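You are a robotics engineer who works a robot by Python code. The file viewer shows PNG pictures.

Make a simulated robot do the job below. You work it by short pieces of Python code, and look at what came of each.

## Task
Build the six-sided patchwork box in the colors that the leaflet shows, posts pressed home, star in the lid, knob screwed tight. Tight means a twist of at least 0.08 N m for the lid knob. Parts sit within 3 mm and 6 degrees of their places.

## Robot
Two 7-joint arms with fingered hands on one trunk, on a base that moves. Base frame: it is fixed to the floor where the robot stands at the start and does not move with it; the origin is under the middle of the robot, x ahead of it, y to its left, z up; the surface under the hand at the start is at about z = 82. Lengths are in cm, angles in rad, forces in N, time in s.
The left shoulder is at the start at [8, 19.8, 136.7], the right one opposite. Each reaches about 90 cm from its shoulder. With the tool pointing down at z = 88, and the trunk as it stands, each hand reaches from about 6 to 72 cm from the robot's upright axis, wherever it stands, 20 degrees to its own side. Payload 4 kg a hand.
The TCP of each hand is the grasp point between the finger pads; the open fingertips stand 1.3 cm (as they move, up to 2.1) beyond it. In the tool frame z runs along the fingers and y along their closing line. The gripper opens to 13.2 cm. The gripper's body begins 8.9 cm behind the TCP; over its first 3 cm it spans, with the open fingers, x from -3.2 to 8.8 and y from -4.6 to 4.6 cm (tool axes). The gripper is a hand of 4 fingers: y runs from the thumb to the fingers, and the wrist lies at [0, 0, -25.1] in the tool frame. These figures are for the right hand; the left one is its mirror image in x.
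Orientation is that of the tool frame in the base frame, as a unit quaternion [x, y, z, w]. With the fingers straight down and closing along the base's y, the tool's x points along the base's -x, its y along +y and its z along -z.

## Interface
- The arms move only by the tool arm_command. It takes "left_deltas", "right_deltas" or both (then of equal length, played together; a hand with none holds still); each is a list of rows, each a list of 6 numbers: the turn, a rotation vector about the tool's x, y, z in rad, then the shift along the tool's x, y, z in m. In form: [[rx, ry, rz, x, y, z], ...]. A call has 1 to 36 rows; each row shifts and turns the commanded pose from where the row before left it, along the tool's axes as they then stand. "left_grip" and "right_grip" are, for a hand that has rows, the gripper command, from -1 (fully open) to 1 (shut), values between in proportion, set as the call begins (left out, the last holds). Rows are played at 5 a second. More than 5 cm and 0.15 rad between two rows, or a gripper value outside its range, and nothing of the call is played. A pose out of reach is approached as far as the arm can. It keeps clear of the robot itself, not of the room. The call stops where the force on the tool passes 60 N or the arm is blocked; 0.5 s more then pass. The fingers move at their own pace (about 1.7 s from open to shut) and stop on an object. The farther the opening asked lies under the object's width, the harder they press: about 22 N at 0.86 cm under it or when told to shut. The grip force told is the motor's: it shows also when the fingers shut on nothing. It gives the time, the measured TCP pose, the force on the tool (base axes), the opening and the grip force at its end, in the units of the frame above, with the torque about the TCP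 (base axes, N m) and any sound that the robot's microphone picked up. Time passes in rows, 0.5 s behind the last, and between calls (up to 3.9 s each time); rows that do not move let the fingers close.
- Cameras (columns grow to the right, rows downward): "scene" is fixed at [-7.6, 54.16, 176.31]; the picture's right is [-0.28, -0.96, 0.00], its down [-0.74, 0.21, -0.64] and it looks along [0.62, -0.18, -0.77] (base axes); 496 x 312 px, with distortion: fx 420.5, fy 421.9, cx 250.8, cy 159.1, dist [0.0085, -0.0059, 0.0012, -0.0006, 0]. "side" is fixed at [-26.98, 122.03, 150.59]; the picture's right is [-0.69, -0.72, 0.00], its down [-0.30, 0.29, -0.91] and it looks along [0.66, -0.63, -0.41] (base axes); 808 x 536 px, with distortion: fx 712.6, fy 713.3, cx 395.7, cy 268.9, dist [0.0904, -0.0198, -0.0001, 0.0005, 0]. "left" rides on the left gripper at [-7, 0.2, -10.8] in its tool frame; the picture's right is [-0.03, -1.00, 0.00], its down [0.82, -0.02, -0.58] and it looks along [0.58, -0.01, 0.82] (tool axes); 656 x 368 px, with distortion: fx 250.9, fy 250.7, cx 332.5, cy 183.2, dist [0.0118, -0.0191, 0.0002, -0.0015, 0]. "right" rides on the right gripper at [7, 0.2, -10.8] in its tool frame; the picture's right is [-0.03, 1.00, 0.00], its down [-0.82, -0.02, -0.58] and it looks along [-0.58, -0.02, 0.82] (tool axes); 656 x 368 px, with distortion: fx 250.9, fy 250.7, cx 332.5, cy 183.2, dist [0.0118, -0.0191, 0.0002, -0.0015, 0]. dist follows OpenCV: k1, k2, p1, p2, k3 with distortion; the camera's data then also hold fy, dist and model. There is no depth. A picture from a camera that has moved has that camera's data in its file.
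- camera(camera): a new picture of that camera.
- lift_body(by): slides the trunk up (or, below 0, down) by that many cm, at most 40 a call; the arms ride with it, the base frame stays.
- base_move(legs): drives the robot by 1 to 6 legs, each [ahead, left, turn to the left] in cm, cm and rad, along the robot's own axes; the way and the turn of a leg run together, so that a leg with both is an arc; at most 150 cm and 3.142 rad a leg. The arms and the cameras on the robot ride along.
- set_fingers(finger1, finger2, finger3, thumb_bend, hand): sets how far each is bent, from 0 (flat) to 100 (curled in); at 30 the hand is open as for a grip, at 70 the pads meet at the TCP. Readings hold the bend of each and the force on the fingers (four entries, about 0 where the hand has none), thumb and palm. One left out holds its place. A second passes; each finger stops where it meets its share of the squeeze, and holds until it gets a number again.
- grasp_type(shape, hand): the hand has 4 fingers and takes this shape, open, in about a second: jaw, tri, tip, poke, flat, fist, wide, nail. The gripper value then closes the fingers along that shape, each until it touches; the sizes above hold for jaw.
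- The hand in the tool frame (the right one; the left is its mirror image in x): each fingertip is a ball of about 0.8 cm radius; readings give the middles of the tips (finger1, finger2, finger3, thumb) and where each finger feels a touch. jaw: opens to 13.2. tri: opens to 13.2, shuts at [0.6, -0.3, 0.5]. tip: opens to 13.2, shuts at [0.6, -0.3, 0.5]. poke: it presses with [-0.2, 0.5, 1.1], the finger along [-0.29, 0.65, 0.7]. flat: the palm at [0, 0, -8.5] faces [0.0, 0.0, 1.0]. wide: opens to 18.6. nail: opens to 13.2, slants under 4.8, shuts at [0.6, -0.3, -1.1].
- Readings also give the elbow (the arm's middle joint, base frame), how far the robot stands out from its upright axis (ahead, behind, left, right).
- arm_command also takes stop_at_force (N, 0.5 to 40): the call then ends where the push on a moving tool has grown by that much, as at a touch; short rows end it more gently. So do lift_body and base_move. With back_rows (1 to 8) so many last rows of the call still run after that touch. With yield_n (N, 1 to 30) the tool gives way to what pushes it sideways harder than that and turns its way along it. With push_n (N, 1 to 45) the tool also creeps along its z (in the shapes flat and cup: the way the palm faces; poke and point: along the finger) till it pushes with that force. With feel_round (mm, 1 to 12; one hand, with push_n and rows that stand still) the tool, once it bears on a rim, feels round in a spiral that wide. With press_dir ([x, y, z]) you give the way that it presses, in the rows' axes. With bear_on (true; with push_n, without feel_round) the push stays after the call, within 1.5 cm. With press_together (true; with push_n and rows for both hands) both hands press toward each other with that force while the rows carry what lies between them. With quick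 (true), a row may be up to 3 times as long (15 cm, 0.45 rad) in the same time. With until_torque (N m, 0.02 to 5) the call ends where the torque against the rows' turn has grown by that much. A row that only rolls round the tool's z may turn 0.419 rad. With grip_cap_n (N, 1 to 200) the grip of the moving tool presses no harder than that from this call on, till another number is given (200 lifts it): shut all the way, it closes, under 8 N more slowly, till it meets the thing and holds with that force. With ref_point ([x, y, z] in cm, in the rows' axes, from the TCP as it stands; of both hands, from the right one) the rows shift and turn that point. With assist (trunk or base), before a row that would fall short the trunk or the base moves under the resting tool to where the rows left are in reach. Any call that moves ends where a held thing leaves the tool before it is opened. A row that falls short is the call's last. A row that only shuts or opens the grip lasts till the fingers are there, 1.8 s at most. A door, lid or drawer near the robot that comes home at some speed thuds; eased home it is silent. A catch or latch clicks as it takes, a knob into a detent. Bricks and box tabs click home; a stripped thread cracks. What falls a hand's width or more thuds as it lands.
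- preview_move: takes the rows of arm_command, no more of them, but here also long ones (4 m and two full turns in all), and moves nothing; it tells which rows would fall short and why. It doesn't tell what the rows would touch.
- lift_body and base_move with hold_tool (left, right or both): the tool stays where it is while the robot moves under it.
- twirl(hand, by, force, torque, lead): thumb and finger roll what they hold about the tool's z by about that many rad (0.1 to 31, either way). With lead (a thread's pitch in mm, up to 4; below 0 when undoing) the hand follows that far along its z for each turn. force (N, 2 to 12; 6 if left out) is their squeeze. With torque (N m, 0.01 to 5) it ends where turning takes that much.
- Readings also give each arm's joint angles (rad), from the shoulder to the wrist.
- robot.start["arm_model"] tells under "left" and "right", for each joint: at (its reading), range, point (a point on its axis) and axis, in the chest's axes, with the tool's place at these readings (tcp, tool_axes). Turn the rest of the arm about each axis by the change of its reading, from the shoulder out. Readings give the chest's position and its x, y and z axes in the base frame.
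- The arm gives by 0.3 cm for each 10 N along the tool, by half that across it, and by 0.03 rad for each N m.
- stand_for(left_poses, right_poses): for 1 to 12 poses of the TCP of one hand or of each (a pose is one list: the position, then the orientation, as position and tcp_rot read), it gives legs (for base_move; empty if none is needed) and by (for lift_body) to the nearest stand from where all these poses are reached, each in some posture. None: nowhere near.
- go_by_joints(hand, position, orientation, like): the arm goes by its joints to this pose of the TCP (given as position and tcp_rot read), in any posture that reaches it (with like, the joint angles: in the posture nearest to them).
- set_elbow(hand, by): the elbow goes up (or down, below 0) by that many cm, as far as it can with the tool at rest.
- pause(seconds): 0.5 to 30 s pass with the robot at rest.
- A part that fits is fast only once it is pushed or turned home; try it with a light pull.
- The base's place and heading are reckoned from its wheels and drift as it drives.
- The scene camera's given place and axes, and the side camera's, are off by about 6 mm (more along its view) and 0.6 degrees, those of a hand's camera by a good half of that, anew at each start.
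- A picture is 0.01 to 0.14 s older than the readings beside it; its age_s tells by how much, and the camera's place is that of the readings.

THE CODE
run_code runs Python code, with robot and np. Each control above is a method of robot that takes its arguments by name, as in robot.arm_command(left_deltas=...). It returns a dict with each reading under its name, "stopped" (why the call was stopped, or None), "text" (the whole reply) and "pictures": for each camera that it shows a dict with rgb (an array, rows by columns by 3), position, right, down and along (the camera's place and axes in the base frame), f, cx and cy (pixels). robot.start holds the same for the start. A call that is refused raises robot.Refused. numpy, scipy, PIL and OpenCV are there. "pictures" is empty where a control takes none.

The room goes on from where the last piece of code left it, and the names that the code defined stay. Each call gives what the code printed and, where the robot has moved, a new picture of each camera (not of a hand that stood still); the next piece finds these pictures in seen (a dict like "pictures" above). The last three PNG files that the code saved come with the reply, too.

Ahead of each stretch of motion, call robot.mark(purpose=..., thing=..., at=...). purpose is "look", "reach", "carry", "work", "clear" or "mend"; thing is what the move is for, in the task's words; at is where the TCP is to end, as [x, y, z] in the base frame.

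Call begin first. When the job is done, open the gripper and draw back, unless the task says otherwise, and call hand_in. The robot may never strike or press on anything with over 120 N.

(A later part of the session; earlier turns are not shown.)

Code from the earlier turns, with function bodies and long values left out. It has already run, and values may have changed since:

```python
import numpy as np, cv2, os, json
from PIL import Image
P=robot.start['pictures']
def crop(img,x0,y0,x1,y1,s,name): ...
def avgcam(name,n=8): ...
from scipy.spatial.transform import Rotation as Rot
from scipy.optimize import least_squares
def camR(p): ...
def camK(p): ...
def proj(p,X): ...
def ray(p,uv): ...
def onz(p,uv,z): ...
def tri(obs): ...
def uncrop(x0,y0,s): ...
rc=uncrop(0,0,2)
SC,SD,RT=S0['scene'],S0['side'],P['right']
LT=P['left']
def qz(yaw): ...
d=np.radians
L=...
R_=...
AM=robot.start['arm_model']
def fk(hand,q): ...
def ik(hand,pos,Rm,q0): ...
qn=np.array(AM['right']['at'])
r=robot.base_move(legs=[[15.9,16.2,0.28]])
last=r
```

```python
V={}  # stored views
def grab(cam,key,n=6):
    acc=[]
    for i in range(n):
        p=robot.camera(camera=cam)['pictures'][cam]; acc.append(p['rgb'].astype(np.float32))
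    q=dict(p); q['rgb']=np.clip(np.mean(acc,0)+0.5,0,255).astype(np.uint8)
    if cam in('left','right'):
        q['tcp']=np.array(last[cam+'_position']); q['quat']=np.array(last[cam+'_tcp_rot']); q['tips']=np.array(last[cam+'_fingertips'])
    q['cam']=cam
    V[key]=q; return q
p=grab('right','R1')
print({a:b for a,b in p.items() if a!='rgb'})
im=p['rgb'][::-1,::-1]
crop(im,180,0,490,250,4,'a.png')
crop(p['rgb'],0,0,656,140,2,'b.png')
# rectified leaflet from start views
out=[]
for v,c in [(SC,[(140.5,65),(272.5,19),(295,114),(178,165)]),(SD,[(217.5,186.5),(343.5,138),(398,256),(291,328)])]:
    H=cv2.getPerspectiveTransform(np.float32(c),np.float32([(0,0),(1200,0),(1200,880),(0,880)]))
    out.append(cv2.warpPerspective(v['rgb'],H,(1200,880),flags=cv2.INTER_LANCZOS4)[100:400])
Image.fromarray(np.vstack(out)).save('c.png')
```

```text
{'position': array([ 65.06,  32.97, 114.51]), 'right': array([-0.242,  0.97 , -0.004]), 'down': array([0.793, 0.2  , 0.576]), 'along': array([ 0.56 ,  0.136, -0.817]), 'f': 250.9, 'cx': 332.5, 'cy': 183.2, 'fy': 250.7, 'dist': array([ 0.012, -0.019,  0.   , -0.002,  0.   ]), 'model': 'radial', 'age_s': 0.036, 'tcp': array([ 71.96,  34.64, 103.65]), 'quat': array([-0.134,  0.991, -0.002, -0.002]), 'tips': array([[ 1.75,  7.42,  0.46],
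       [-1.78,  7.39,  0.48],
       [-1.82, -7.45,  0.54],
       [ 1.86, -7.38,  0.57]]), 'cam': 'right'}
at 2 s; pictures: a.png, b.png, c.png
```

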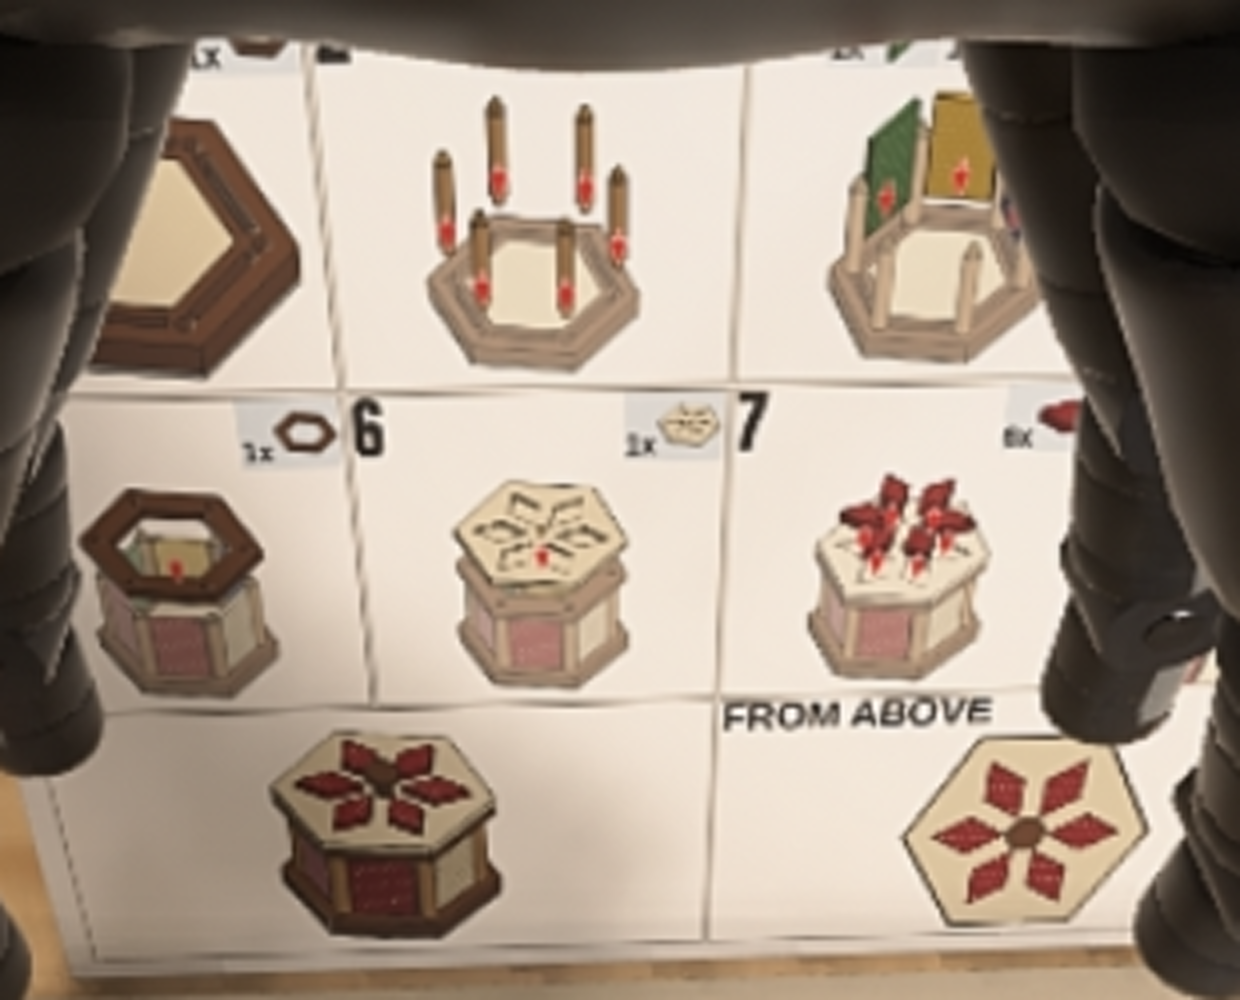

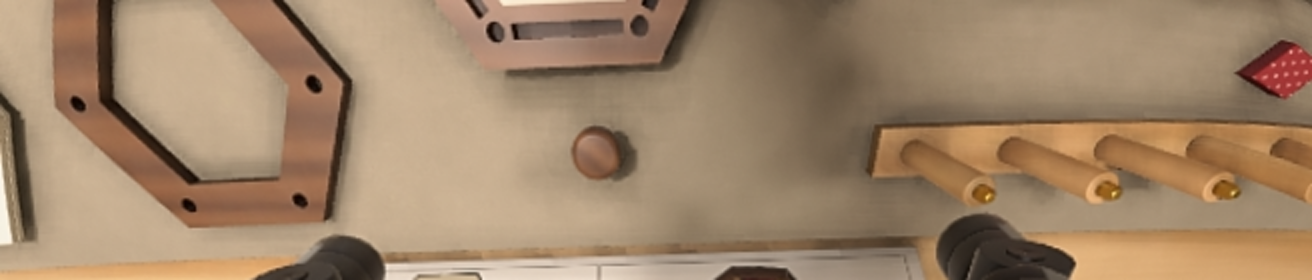

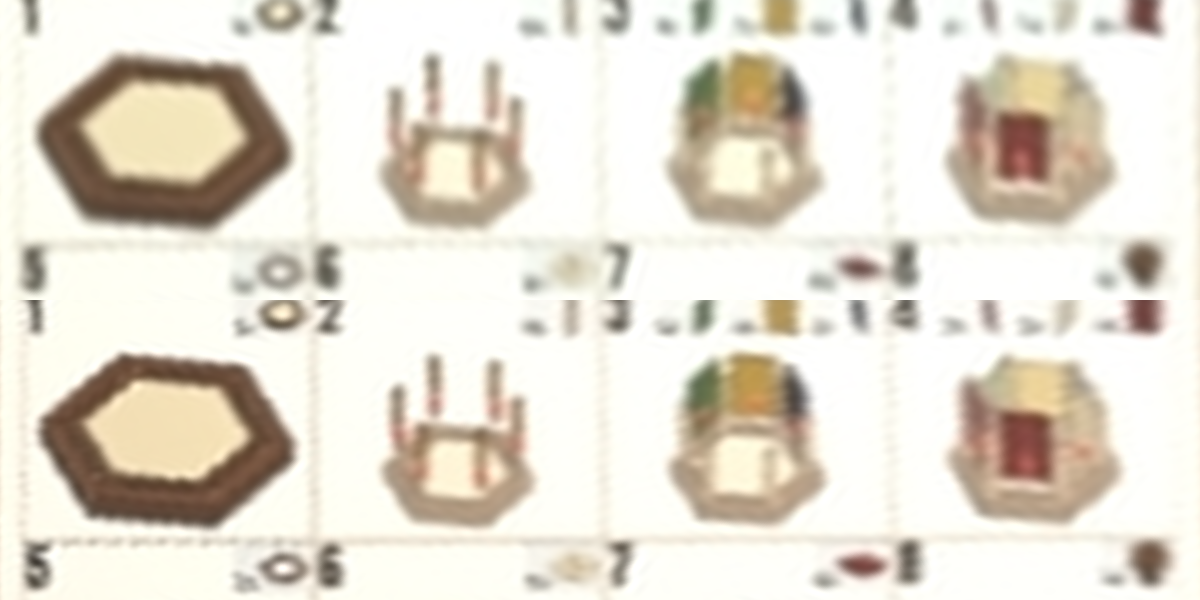

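```python
pl=grab('left','L1')
def toolR(q): return Rot.from_quat(q).as_matrix()
def tips_world(p): return p['tcp']+p['tips']@toolR(p['quat']).T
def draw(p,box,s,pts=[],lines=[],name='a.png',gamma=1.0,ret=False):
    x0,y0,x1,y1=[int(b) for b in box]
    x0=max(x0,0);y0=max(y0,0)
    c=p['rgb'][y0:y1,x0:x1]
    if gamma!=1: c=(255*(c/255.)**gamma).astype(np.uint8)
    c=np.ascontiguousarray(cv2.resize(c,None,fx=s,fy=s,interpolation=cv2.INTER_CUBIC))
    f=lambda uv:np.round(((np.array(uv)-[x0,y0]+0.5)*s-0.5)*16).astype(np.int32)
    for uv in pts:
        a=f(uv); cv2.circle(c,(int(a[0]),int(a[1])),32,(0,255,255),-1,cv2.LINE_AA,4)
    for ln in lines:
        cv2.polylines(c,[f(ln).reshape(-1,1,2)],False,(0,255,0),1,cv2.LINE_AA,4)
    if ret: return c
    Image.fromarray(c).save(name)
def sphere_outline(p,C,r):
    v=C-p['position'];D=np.linalg.norm(v);v=v/D
    a=np.cross(v,[0.3,0.5,0.1]);a/=np.linalg.norm(a);b=np.cross(v,a)
    t=np.linspace(0,2*np.pi,60)[:,None]
    return proj(p,C-v*r*r/D+r*np.sqrt(1-r*r/D/D)*(a*np.cos(t)+b*np.sin(t)))
for p,n in [(V['L1'],'a.png'),(V['R1'],'b.png')]:
    T=tips_world(p)
    c1=draw(p,(120,90,240,240),5,proj(p,T),[sphere_outline(p,t,0.8) for t in T],gamma=0.6,ret=True)
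    c2=draw(p,(430,90,550,240),5,proj(p,T),[sphere_outline(p,t,0.8) for t in T],gamma=0.6,ret=True)
    Image.fromarray(np.hstack([c1,c2])).save(n)
for k in ['L1','R1']:
    p=V[k];R=toolR(p['quat']);print(R.T@(p['position']-p['tcp']),camR(p)@R)
for p,h in [(P['left'],'left'),(P['right'],'right')]:
    R=toolR(robot.start[h+'_tcp_rot']);print(R.T@(p['position']-np.array(robot.start[h+'_position'])),camR(p)@R)
print(repr(last['left_tcp_rot']),repr(last['left_position']))
```

```text
[ -6.948   0.259 -10.642] [[-0.029 -1.    -0.002]
 [ 0.817 -0.022 -0.577]
 [ 0.576 -0.019  0.817]]
[  7.145   0.185 -10.829] [[-0.025  1.     0.001]
 [-0.815 -0.02  -0.58 ]
 [-0.58  -0.015  0.815]]
[ -6.938   0.077 -10.874] [[-0.025 -1.     0.004]
 [ 0.816 -0.022 -0.577]
 [ 0.577 -0.011  0.817]]
[  6.96   0.22 -10.6 ] [[-0.025  1.     0.   ]
 [-0.817 -0.02  -0.577]
 [-0.577 -0.014  0.817]]
[-0.133, 0.991, -0.002, -0.002] [17.79, 68.86, 98.62]
at 2 s; pictures: a.png, b.png
```

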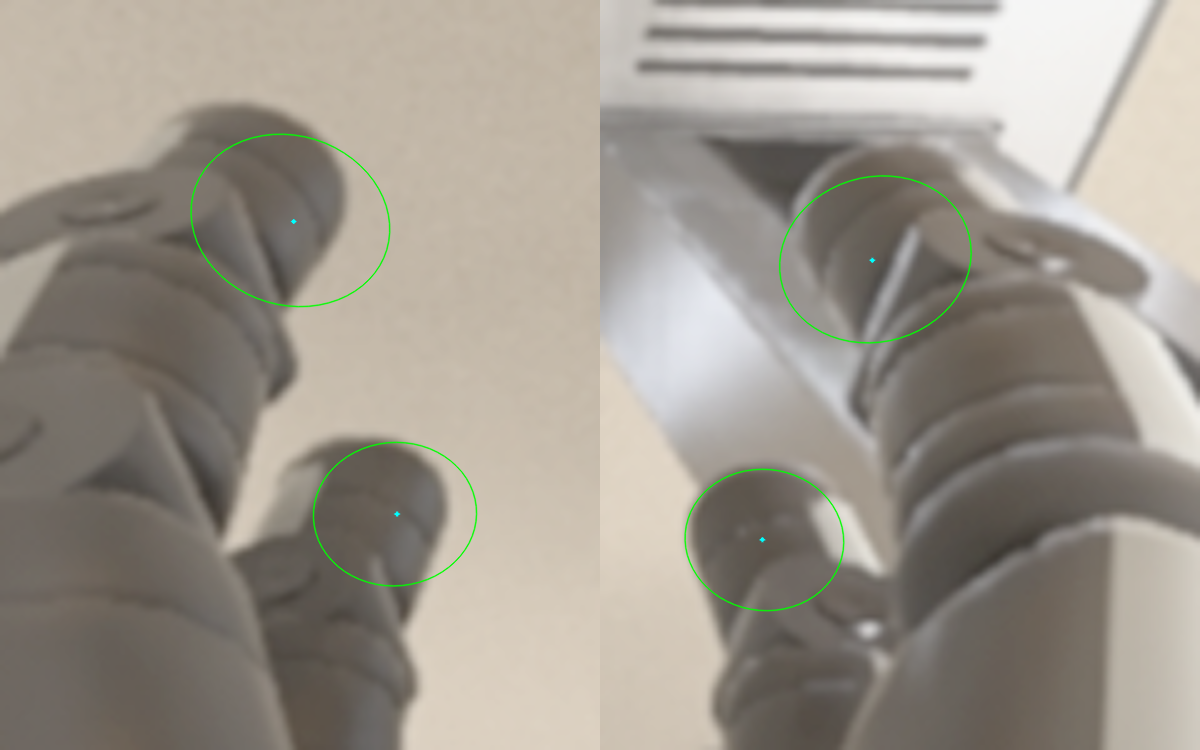

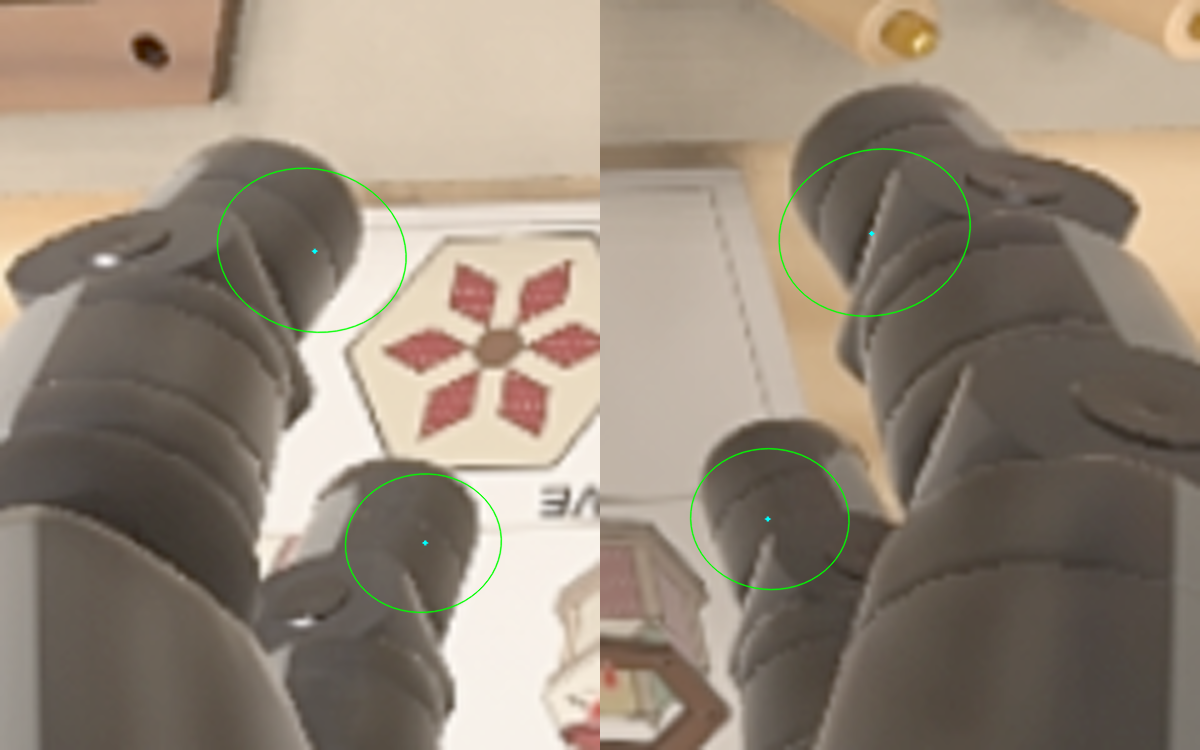

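```python
R0=Rot.from_quat([0,1,0,0]).as_matrix()
def orth(M):
    U,_,Vt=np.linalg.svd(M);return U@Vt
MOUNT={h:dict(R=orth(camR(P[h])@R0),t=np.array([7.0 if h=='right' else -7.0,0.2,-10.8])) for h in['left','right']}  # R: tool->cam
def pose_from_cam(p,h):
    R=orth(camR(p).T@MOUNT[h]['R']); return np.array(p['position'])-R@MOUNT[h]['t'],R
def pose(h):
    return pose_from_cam(robot.camera(camera=h)['pictures'][h],h)
def yaw_of(R): return np.degrees(np.arctan2(R[1,1],R[0,1]))%360
def tilt_of(R): return np.degrees(R[:2,2])
TH=np.radians(15.6); BC=np.array([60.6,28.2])
U=np.array([np.cos(TH),np.sin(TH),0]);Vv=np.array([-np.sin(TH),np.cos(TH),0]);Z=np.array([0,0,1.])
def uv(u,v,z): return np.r_[BC,0]+u*U+v*Vv+z*Z
def touv(X): X=np.array(X,float)-np.r_[BC,0]; return np.stack([X@U,X@Vv,X[...,2]],-1)
def Rz(yaw): return qz(np.radians(yaw)).as_matrix()
LOG=[]
def brief(r,hands=('left','right')):
    s='t=%.1f stopped=%s'%(r['time_s'],r['stopped'])
    for h in hands:
        if h+'_position' in r:
            s+='\n %s pos %s F %s T %s gap %s gf %s ff %s'%(h,r[h+'_position'],r[h+'_contact_force'],r[h+'_torque'],r[h+'_finger_gap'],r[h+'_finger_force'],r[h+'_finger forces'])
    for k in r:
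        if k not in robot.start and k not in('pictures',): s+='\n  %s: %s'%(k,r[k])
    print(s)
for h in ['left','right']:
    p_,R_=pose(h);print(h,p_,yaw_of(R_),tilt_of(R_),last[h+'_position'])
robot.mark(purpose="reach",thing="post",at=[67.5,49.3,91])
r=robot.grasp_type(shape='tri',hand='left'); last=r
print(r['text'])
for h in ['left','right']:
    p_,R_=pose(h);print(h,p_,yaw_of(R_),tilt_of(R_),last[h+'_position'])
```

```text
left [17.764 68.86  98.445] 105.5318218039794 [-0.028 -0.333] [17.79, 68.86, 98.62]
right [ 71.865  34.586 103.705] 105.38771891988831 [ 0.017 -0.257] [71.96, 34.64, 103.65]
time_s: 3.2
left_position: [17.72, 68.55, 98.62]
left_tcp_rot: [-0.133, 0.991, -0.001, -0.001]
left_contact_force: [-1.0, 0.2, 0.3]
left_torque: [-0.01, 0.03, 0.01]
left_finger_gap: 13.21
left_finger_force: 0.0
left_shape: tri
left_bend: [30.0, 30.0, 30.0, 30.0]
left_finger forces: [0.0, 0.1, 0.0, 0.1, 0.0, 0.0]
left_fingertips: [[-1.78, 7.38, 0.46], [1.78, 7.43, 0.56], [1.7, -7.37, 0.5], [-1.79, -7.29, 0.47]]
left_joint angles: [1.253, -0.813, 1.408, 1.443, 1.92, 2.782, 2.238]
left_elbow: [15.91, 39.91, 113.04]
right_position: [71.77, 34.51, 103.69]
right_tcp_rot: [-0.134, 0.991, -0.001, -0.001]
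right_contact_force: [0.1, 0.3, 0.1]
right_torque: [0.02, -0.01, 0.0]
right_finger_gap: 13.2
right_finger_force: 0.0
right_shape: jaw
right_bend: [30.0, 30.0, 30.0, 30.0]
right_finger forces: [0.1, 0.0, 0.0, 0.0, 0.0, 0.0]
right_fingertips: [[1.75, 7.42, 0.46], [-1.78, 7.39, 0.48], [-1.82, -7.45, 0.54], [1.86, -7.38, 0.57]]
right_joint angles: [-0.363, 0.627, 0.503, 0.885, 1.99, 2.704, 0.782]
right_elbow: [48.31, 16.97, 118.96]
trunk travel left (down, up): [-77.6, 6.4]
robot x, y, heading: [13.81, 18.2, 0.27]
stands out: [66.4, 27.5, 55.8, 28.4]
chest position: [14.01, 18.49, 136.57]
chest axes: [[0.9639, 0.2663, -0.0018], [-0.2663, 0.9639, -0.0009], [0.0015, 0.0014, 1.0]]
left [17.965 68.609 98.639] 105.47093235848062 [ 0.042 -0.111] [17.72, 68.55, 98.62]
right [ 71.774  34.338 103.654] 105.46441765657896 [-0.032 -0.085] [71.77, 34.51, 103.69]
at 3 s; pictures: scene, side
```

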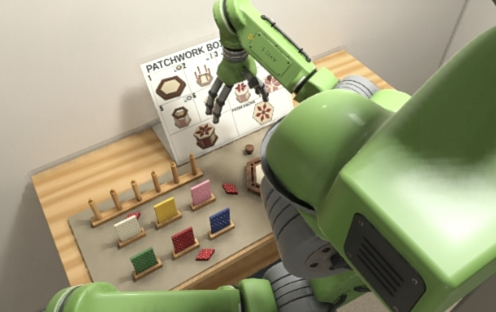

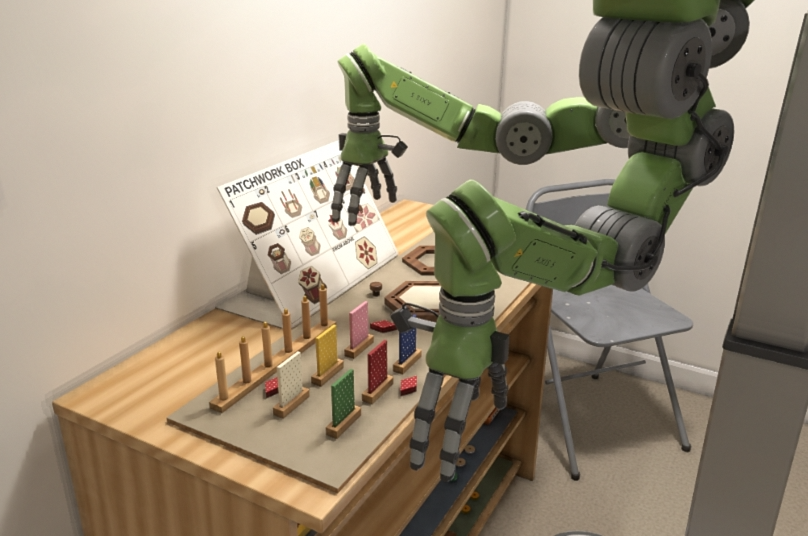

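```python
from scipy.spatial.transform import Slerp
def est_pose(h,r=None):
    """mean of TCP reading and camera-derived pose"""
    r=r or last
    p1,R1=pose(h); p2=np.array(r[h+'_position']);R2=toolR(r[h+'_tcp_rot'])
    return (p1+p2)/2,orth(R1*0.6+R2*0.4)
def path_poses(p0,R0_,wps,step=4.0,rstep=0.13,rad=3.0,ease=True,n=None):
    """wps: list of (pos,R). polyline with rounded corners; orientation by slerp along it"""
    Ps=[np.array(p0,float)]+[np.array(w[0],float) for w in wps]; Rs=[R0_]+[w[1] for w in wps]
    seg=[max(np.linalg.norm(Ps[i+1]-Ps[i])/step,Rot.from_matrix(Rs[i].T@Rs[i+1]).magnitude()/rstep,1e-3) for i in range(len(wps))]
    S=np.r_[0,np.cumsum(seg)]; sl=Slerp(S,Rot.from_matrix(np.array(Rs))); Ps=np.array(Ps)
    lin=lambda s:np.array([np.interp(s,S,Ps[:,k]) for k in range(3)])
    def pos(s):
        for i in range(1,len(S)-1):
            la=np.linalg.norm(Ps[i]-Ps[i-1]);lb=np.linalg.norm(Ps[i+1]-Ps[i])
            wa=seg[i-1]*min(0.5,rad/max(la,1e-6));wb=seg[i]*min(0.5,rad/max(lb,1e-6))
            if S[i]-wa<s<S[i]+wb:
                t=(s-(S[i]-wa))/(wa+wb)
                return (1-t)**2*lin(S[i]-wa)+2*t*(1-t)*Ps[i]+t*t*lin(S[i]+wb)
        return lin(s)
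    N=int(np.ceil(S[-1]+(1.0 if ease and S[-1]>1 else 0))) if n is None else n
    N=max(N,1); w=np.ones(N)
    if ease and N>=3: w[0]=0.55;w[-1]=0.45
    ss=np.minimum(np.cumsum(w)/w.sum()*S[-1],S[-1])
    return [(pos(s),sl(s).as_matrix()) for s in ss]
def to_rows(p0,R0_,poses):
    rows=[];p,R=np.array(p0,float),R0_
    for q,Q in poses:
        rows.append([float(x) for x in np.r_[Rot.from_matrix(R.T@Q).as_rotvec(),R.T@(q-p)/100]]);p,R=q,Q
    return rows
CMD={h:est_pose(h) for h in['left','right']}
CMD={h:(CMD[h][0],Rz(105.45)) for h in CMD}
def go(left=None,right=None,lgrip=None,rgrip=None,step=4.0,rstep=0.13,rad=3.0,tail=0,head=0,ease=True,quiet=False,n=None,**kw):
    global last
    W={h:w for h,w in(('left',left),('right',right)) if w is not None}
    N=n or max(len(path_poses(*CMD[h],W[h],step,rstep,rad,ease)) for h in W)
    a={}
    for h in W:
        a[h+'_deltas']=[[0.]*6]*head+to_rows(*CMD[h],path_poses(*CMD[h],W[h],step,rstep,rad,ease,N))+[[0.]*6]*tail
    if lgrip is not None:a['left_grip']=lgrip
    if rgrip is not None:a['right_grip']=rgrip
    r=robot.arm_command(**a,**kw); last=r; LOG.append(r['text'])
    for h in W:
        e=est_pose(h)
        CMD[h]=(np.array(W[h][-1][0],float),W[h][-1][1])
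        if not quiet: print(h,'rows',N,'cmd',CMD[h][0],'est-cmd',e[0]-CMD[h][0],'yaw %.2f'%yaw_of(e[1]),'tilt',tilt_of(e[1]))
        if r['stopped']: CMD[h]=(e[0],CMD[h][1] if Rot.from_matrix(e[1].T@CMD[h][1]).magnitude()<0.02 else e[1])
    if not quiet: brief(r,list(W))
    return r
wl=[(uv(-22,44,104),Rz(80)),(uv(-2,27,104),Rz(15.6))]
wr=[(uv(8.6,-26,101),Rz(195.6))]
N=max(len(path_poses(*CMD['left'],wl)),len(path_poses(*CMD['right'],wr)))
print(N,robot.preview_move(left_deltas=to_rows(*CMD['left'],path_poses(*CMD['left'],wl,n=N)),right_deltas=to_rows(*CMD['right'],path_poses(*CMD['right'],wr,n=N)))['text'])
robot.mark(purpose="reach",thing="post",at=[float(x) for x in wl[-1][0]])
r=go(left=wl,right=wr,lgrip=0.35)
print(r['text']); print(r['pictures'].keys())
```

```text
14 left hand would fall short: row 4, 5, 6, 7, 8, 9, 10, 11, 12, 13 (row 4: the arm would meet the robot's body; short by 2.9 cm and 0.122 rad; another posture of the arm reaches the last pose; with assist the robot looks for a place from which the rows are in reach)
left fingertips at the last pose, as now bent (base frame): [[58.9, 53.9, 103.5], [57.9, 57.4, 103.5], [43.7, 53.4, 103.5], [44.7, 49.9, 103.5]]
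right fingertips at the last pose, as now bent (base frame): [[69.2, 1.7, 100.7], [68.2, 5.2, 100.7], [82.5, 9.1, 100.6], [83.4, 5.7, 100.7]]
left rows 14 cmd [ 51.413  53.668 104.   ] est-cmd [-26.798  12.133  -1.654] yaw 87.76 tilt [-0.106 -0.075]
right rows 14 cmd [ 75.875   5.47  101.   ] est-cmd [-2.919 21.066  2.106] yaw 129.93 tilt [0.013 0.204]
t=5.2 stopped=None
 left pos [24.56, 65.84, 102.22] F [0.1, 0.4, -0.1] T [0.04, 0.03, -0.02] gap 4.13 gf 0.0 ff [0.0, 0.1, 0.0, 0.0, 0.0, 0.0]
 right pos [72.93, 26.62, 103.04] F [-0.1, 0.4, 0.1] T [-0.01, 0.0, 0.02] gap 13.2 gf 0.1 ff [0.0, 0.0, 0.0, 0.0, 0.0, 0.0]
  left hand out of reach, approached as far as the arm can: row 4 (row 4: the arm would meet the robot's body; short by 3.0 cm and 0.122 rad)
  left joints allow a turn about the tool's z of: [0.0, -0.873]
  right joints allow a turn about the tool's z of: [2.793, -3.491]
time_s: 5.2
left_position: [24.56, 65.84, 102.22]
left_tcp_rot: [0.02, 1.0, -0.001, -0.001]
left_contact_force: [0.1, 0.4, -0.1]
left_torque: [0.04, 0.03, -0.02]
left_finger_gap: 4.13
left_finger_force: 0.0
left_shape: tri
left_bend: [59.0, 59.0, 59.0, 56.0]
left_finger forces: [0.0, 0.1, 0.0, 0.0, 0.0, 0.0]
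left_fingertips: [[-1.8, 2.61, 0.51], [1.76, 2.65, 0.49], [1.84, -2.62, 0.53], [-1.77, -3.07, 0.47]]
left_joint angles: [0.998, -0.998, 1.646, 1.414, 1.84, 2.868, 2.103]
left_elbow: [16.06, 38.35, 116.56]
left hand out of reach, approached as far as the arm can: row 4 (row 4: the arm would meet the robot's body; short by 3.0 cm and 0.122 rad)
right_position: [72.93, 26.62, 103.04]
right_tcp_rot: [-0.342, 0.94, 0.002, 0.0]
right_contact_force: [-0.1, 0.4, 0.1]
right_torque: [-0.01, 0.0, 0.02]
right_finger_gap: 13.2
right_finger_force: 0.1
right_shape: jaw
right_bend: [30.0, 30.0, 30.0, 30.0]
right_finger forces: [0.0, 0.0, 0.0, 0.0, 0.0, 0.0]
right_fingertips: [[1.75, 7.42, 0.46], [-1.78, 7.39, 0.48], [-1.82, -7.45, 0.54], [1.86, -7.38, 0.57]]
right_joint angles: [-0.229, 0.37, 0.859, 0.773, 2.025, 2.665, 0.251]
right_elbow: [46.82, 12.38, 118.96]
left joints allow a turn about the tool's z of: [0.0, -0.873]
right joints allow a turn about the tool's z of: [2.793, -3.491]
trunk travel left (down, up): [-77.6, 6.4]
robot x, y, heading: [13.81, 18.2, 0.27]
stands out: [65.3, 27.5, 49.8, 27.8]
chest position: [14.02, 18.45, 136.57]
chest axes: [[0.9639, 0.2662, -0.0018], [-0.2662, 0.9639, -0.0006], [0.0016, 0.0011, 1.0]]
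dict_keys([])
at 5 s; pictures: scene, right, left, side
```

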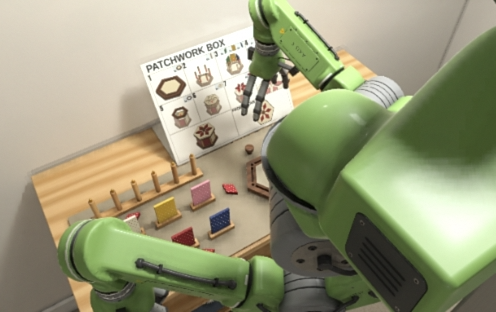

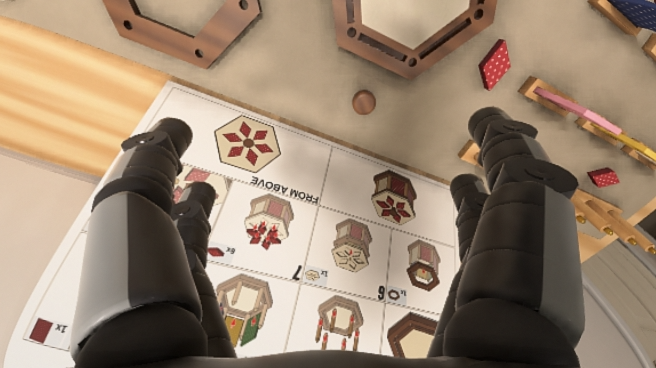

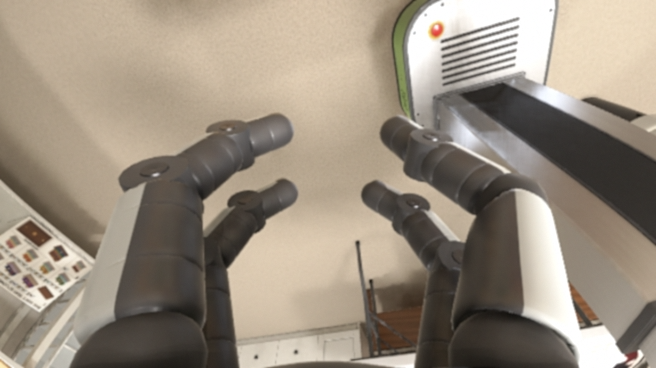

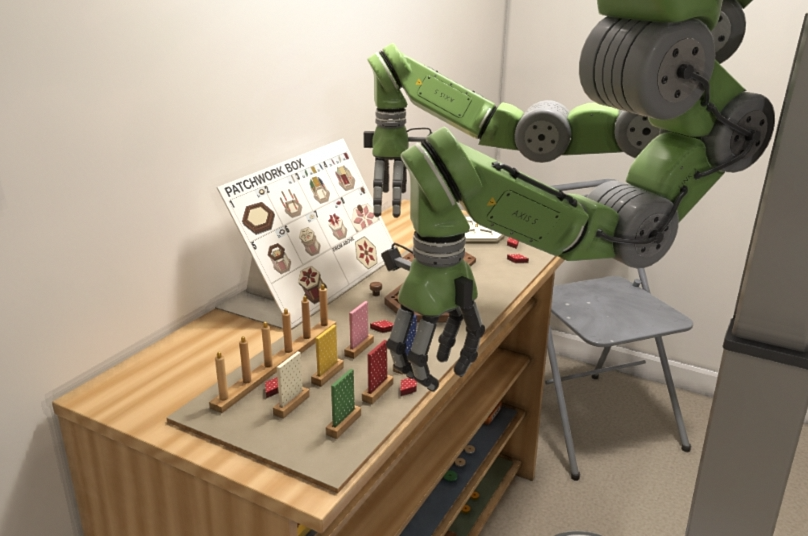

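```python
grab('right','R2'); grab('side','SD2')
for h in ['left','right']:
    e=est_pose(h); CMD[h]=(e[0],Rz(yaw_of(e[1]))); print(h,touv(e[0]),yaw_of(e[1]))
def pv(left=None,right=None,step=4.0,rstep=0.13,rad=3.0):
    W={h:w for h,w in(('left',left),('right',right)) if w is not None}
    N=max(len(path_poses(*CMD[h],W[h],step,rstep,rad)) for h in W)
    t=robot.preview_move(**{h+'_deltas':to_rows(*CMD[h],path_poses(*CMD[h],W[h],step,rstep,rad,True,N)) for h in W})['text']
    return N,t
wr=[(uv(8.6,-26,101),Rz(195.6))]
for wl in [[(uv(-2,27,103),Rz(15.6))],[(uv(-14,42,100.5),Rz(65)),(uv(-2,27,103),Rz(15.6))],[(uv(-10,44,101.5),Rz(60)),(uv(0,27,103),Rz(15.6))]]:
    print(pv(wl,wr))
```

```text
left [-24.548  45.892 102.346] 87.75642779643394
right [ 11.454  -4.925 103.106] 129.93128554548554
(11, "left hand would fall short: row 1, 2, 3, 4, 5, 6, 7, 8, 9, 10, 11 (row 1: the arm would meet the robot's body; short by 1.6 cm and 0.07 rad; another posture of the arm reaches the last pose; with assist the robot looks for a place from which the rows are in reach)\nleft fingertips at the last pose, as now bent (base frame): [[54.3, 52.7, 102.5], [53.3, 56.1, 102.5], [48.3, 54.7, 102.5], [48.8, 51.1, 102.5]]\nright fingertips at the last pose, as now bent (base frame): [[69.2, 1.7, 100.5], [68.2, 5.1, 100.5], [82.4, 9.2, 100.5], [83.4, 5.7, 100.5]]")
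(11, "left hand would fall short: row 1, 2, 3, 4, 5, 6, 7, 8, 9, 10, 11 (row 1: the arm would meet the robot's body; short by 2.0 cm and 0.07 rad; another posture of the arm reaches the last pose; with assist the robot looks for a place from which the rows are in reach)\nleft fingertips at the last pose, as now bent (base frame): [[54.3, 52.7, 102.5], [53.3, 56.2, 102.5], [48.3, 54.8, 102.5], [48.8, 51.2, 102.5]]\nright fingertips at the last pose, as now bent (base frame): [[69.2, 1.7, 100.5], [68.2, 5.1, 100.5], [82.4, 9.2, 100.5], [83.4, 5.7, 100.5]]")
(11, "left hand would fall short: row 1, 2, 3, 4, 5, 6, 7, 8, 9, 10, 11 (row 1: the arm would meet the robot's body; short by 2.1 cm and 0.07 rad; another posture of the arm reaches the last pose; with assist the robot looks for a place from which the rows are in reach)\nleft fingertips at the last pose, as now bent (base frame): [[56.2, 53.2, 102.5], [55.2, 56.7, 102.4], [50.2, 55.3, 102.5], [50.7, 51.7, 102.5]]\nright fingertips at the last pose, as now bent (base frame): [[69.2, 1.7, 100.5], [68.2, 5.1, 100.5], [82.4, 9.2, 100.5], [83.4, 5.7, 100.5]]")
at 5 s; pictures: scene, side
```

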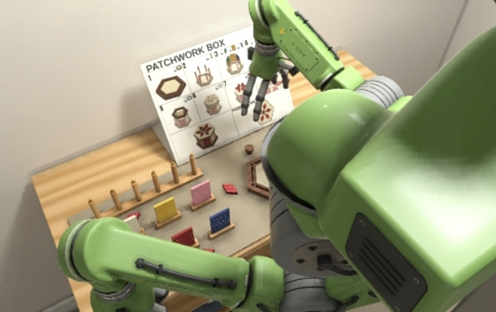

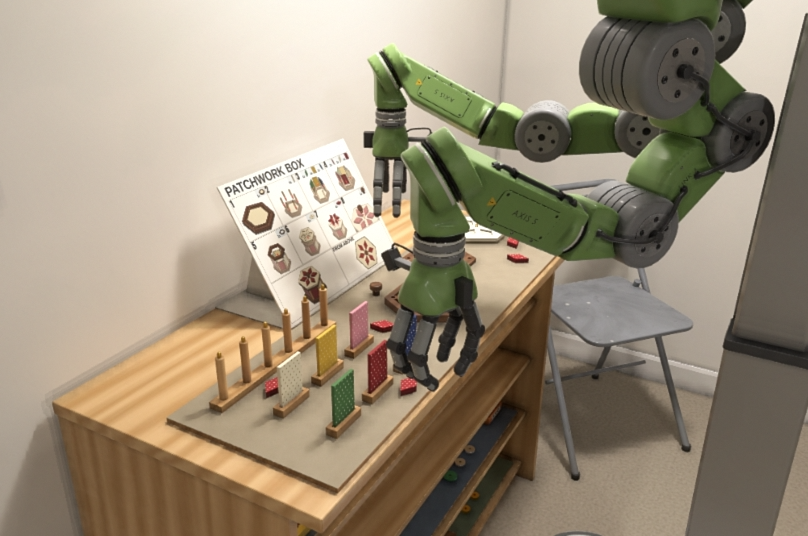

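```python
y0=yaw_of(CMD['left'][1])
for wl in [[(uv(-16,52,101),Rz(y0))],[(uv(-14,46,101),Rz(y0))],[(uv(-14,46,101),Rz(60))],[(uv(-24.5,45.9,102),Rz(60))],[(uv(-24.5,45.9,98),Rz(y0))],[(uv(-15,50,101),Rz(70)),(uv(0,27,103),Rz(15.6))],[(uv(-15,48,101),Rz(y0)),(uv(0,27,103),Rz(15.6))]]:
    print(touv(wl[0][0]),yaw_of(wl[0][1]),pv(wl)[1].split('\n')[0])
```

```text
[-16.  52. 101.] 87.75642779643394 every row is in reach
[-14.  46. 101.] 87.75642779643394 left hand would fall short: row 1, 2, 3, 4 (row 1: the arm would meet the robot's body; short by 1.8 cm and 0.0 rad; another posture of the arm reaches the last pose; with assist the robot looks for a place from which the rows are in reach)
[-14.  46. 101.] 59.99999999999999 left hand would fall short: row 1, 2, 3, 4, 5 (row 1: the arm would meet the robot's body; short by 1.4 cm and 0.07 rad; another posture of the arm reaches the last pose; with assist the robot looks for a place from which the rows are in reach)
[-24.5  45.9 102. ] 59.99999999999999 every row is in reach
[-24.5  45.9  98. ] 87.75642779643394 every row is in reach
[-15.  50. 101.] 70.0 left hand would fall short: row 1 (row 1: the arm would meet the robot's body; short by 1.6 cm and 0.052 rad; another posture of the arm reaches the last pose; with assist the robot looks for a place from which the rows are in reach)
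[-15.  48. 101.] 87.75642779643394 left hand would fall short: row 1, 2, 3, 4, 5, 6, 7, 8, 9, 10, 11, 12, 13, 14 (row 1: the arm would meet the robot's body; short by 1.9 cm and 0.0 rad; another posture of the arm reaches the last pose; with assist the robot looks for a place from which the rows are in reach)
at 5 s; pictures: scene, side
```

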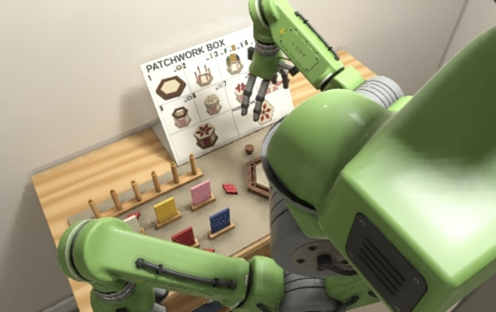

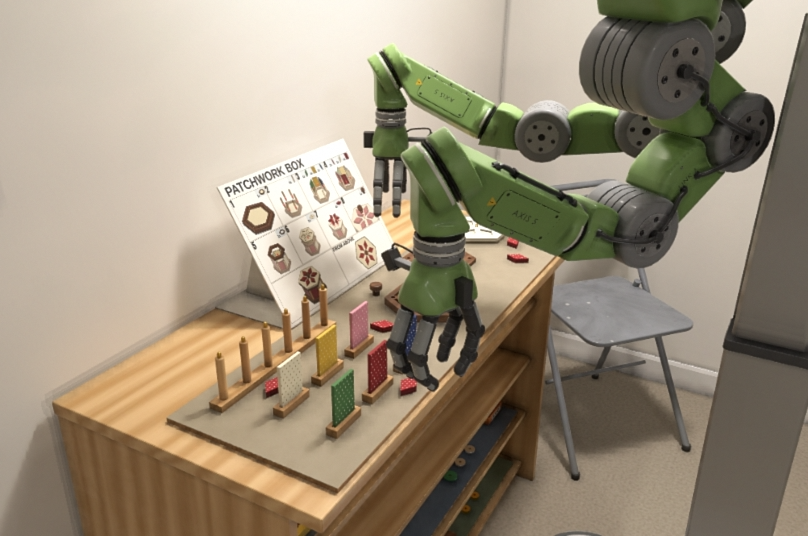

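```python
_go=go
def go(left=None,right=None,check=True,**kw):
    if check:
        N,t=pv(left,right,kw.get('step',4.0),kw.get('rstep',0.13),kw.get('rad',3.0))
        if not t.startswith('every row'): raise RuntimeError('preview: '+t)
    r=_go(left=left,right=right,**kw)
    if 'out of reach' in r['text']: raise RuntimeError('fell short: '+r['text'])
    return r
def mark(purpose,thing,at): robot.mark(purpose=purpose,thing=thing,at=[round(float(x),2) for x in at])
wl=[(uv(-16,52,101),Rz(72)),(uv(-4,44,101.5),Rz(48)),(uv(1,27,102.5),Rz(10))]
print(pv(wl,wr))
mark("reach","post",wl[-1][0])
r=go(left=wl,right=wr,lgrip=0.55,rad=5)
print(r['left_fingertips'],r['left_bend'],r['left_joint angles'],r['right_joint angles'])
```

```text
(13, 'every row is in reach\nleft fingertips at the last pose, as now bent (base frame): [[57.0, 53.2, 102.0], [56.4, 56.8, 102.0], [51.3, 55.8, 102.0], [51.4, 52.2, 102.0]]\nright fingertips at the last pose, as now bent (base frame): [[69.2, 1.7, 100.5], [68.2, 5.1, 100.5], [82.5, 9.1, 100.5], [83.4, 5.7, 100.5]]')
left rows 13 cmd [ 54.302  54.474 102.5  ] est-cmd [-0.089  0.013 -0.071] yaw 9.92 tilt [-0.174 -0.09 ]
right rows 13 cmd [ 75.875   5.47  101.   ] est-cmd [-0.075 -0.135  0.028] yaw 195.68 tilt [0.157 0.062]
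t=9.5 stopped=None
 left pos [54.13, 54.51, 102.42] F [0.1, -0.1, 0.0] T [-0.02, -0.01, 0.0] gap 2.94 gf 0.1 ff [0.0, 0.0, 0.0, 0.0, 0.0, 0.0]
 right pos [75.8, 5.41, 101.0] F [0.6, -0.5, 0.6] T [0.0, -0.01, -0.04] gap 13.2 gf 0.1 ff [0.0, 0.1, 0.0, 0.1, 0.0, 0.0]
  left joints allow a turn about the tool's z of: [4.887, -1.222]
  right joints allow a turn about the tool's z of: [4.363, -2.094]
[[-1.76, 2.17, 0.48], [1.81, 2.23, 0.47], [1.83, -2.21, 0.55], [-1.79, -2.32, 0.51]] [61.0, 61.0, 61.0, 61.0] [0.11, -0.311, 1.461, 0.878, 1.95, 2.749, 1.742] [0.188, 0.096, 1.243, 0.56, 2.213, 2.426, -1.124]
at 9 s; pictures: scene, right, left, side
```

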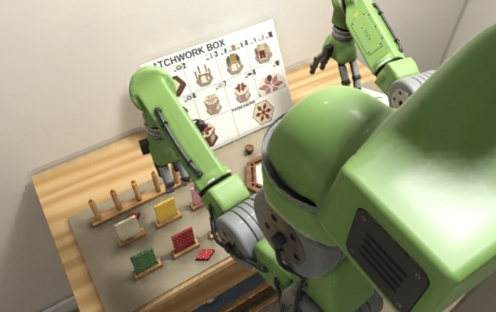

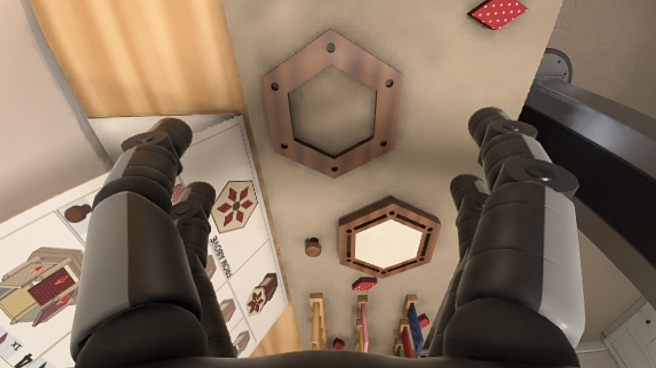

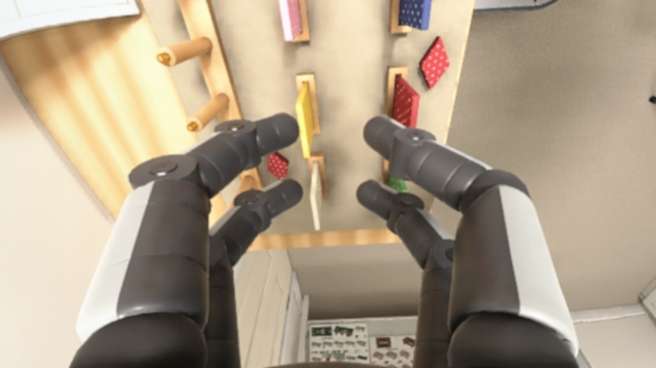

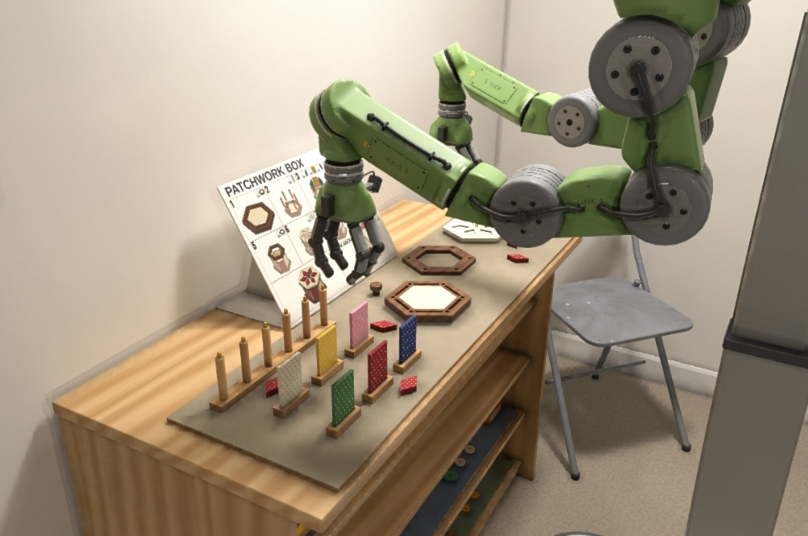

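```python
_grab=grab
def grab(cam,key,n=6):
    q=_grab(cam,key,n)
    if cam in('left','right'):
        q['est']=est_pose(cam); q['cmd']=CMD[cam]
    return q
grab('left','L2');grab('right','R3');grab('side','SD3');grab('scene','SC3')
mark("reach","post",uv(14.1,18.6,99))
go(left=[(uv(4,20,101.5),Rz(-50))])
grab('left','L3')
go(left=[(uv(14.1,18.6,99),Rz(-74.4))])
grab('left','L4')
for k,n in [('L2','a.png'),('L3','b.png'),('L4','c.png')]: draw(V[k],(0,0,656,260),2,name=n)
```

```text
left rows 10 cmd [ 59.074  48.539 101.5  ] est-cmd [-0.045 -0.007 -0.116] yaw 310.25 tilt [-0.311 -0.059]
t=11.9 stopped=None
 left pos [59.08, 48.59, 101.43] F [-0.4, -0.7, 0.2] T [-0.02, -0.04, 0.02] gap 2.94 gf 0.1 ff [0.1, 0.0, 0.1, 0.0, 0.1, 0.0]
  left joints allow a turn about the tool's z of: [4.189, -2.094]
left rows 5 cmd [69.179 49.907 99.   ] est-cmd [-0.065  0.116 -0.003] yaw 285.59 tilt [-0.533 -0.161]
t=13.3 stopped=None
 left pos [69.11, 50.04, 99.01] F [-0.7, -1.0, -0.2] T [0.0, -0.03, -0.01] gap 2.93 gf 0.1 ff [0.1, 0.0, 0.1, 0.1, 0.1, 0.1]
  left joints allow a turn about the tool's z of: [3.84, -2.443]
at 13 s; pictures: scene, left, side, a.png, b.png, c.png
```

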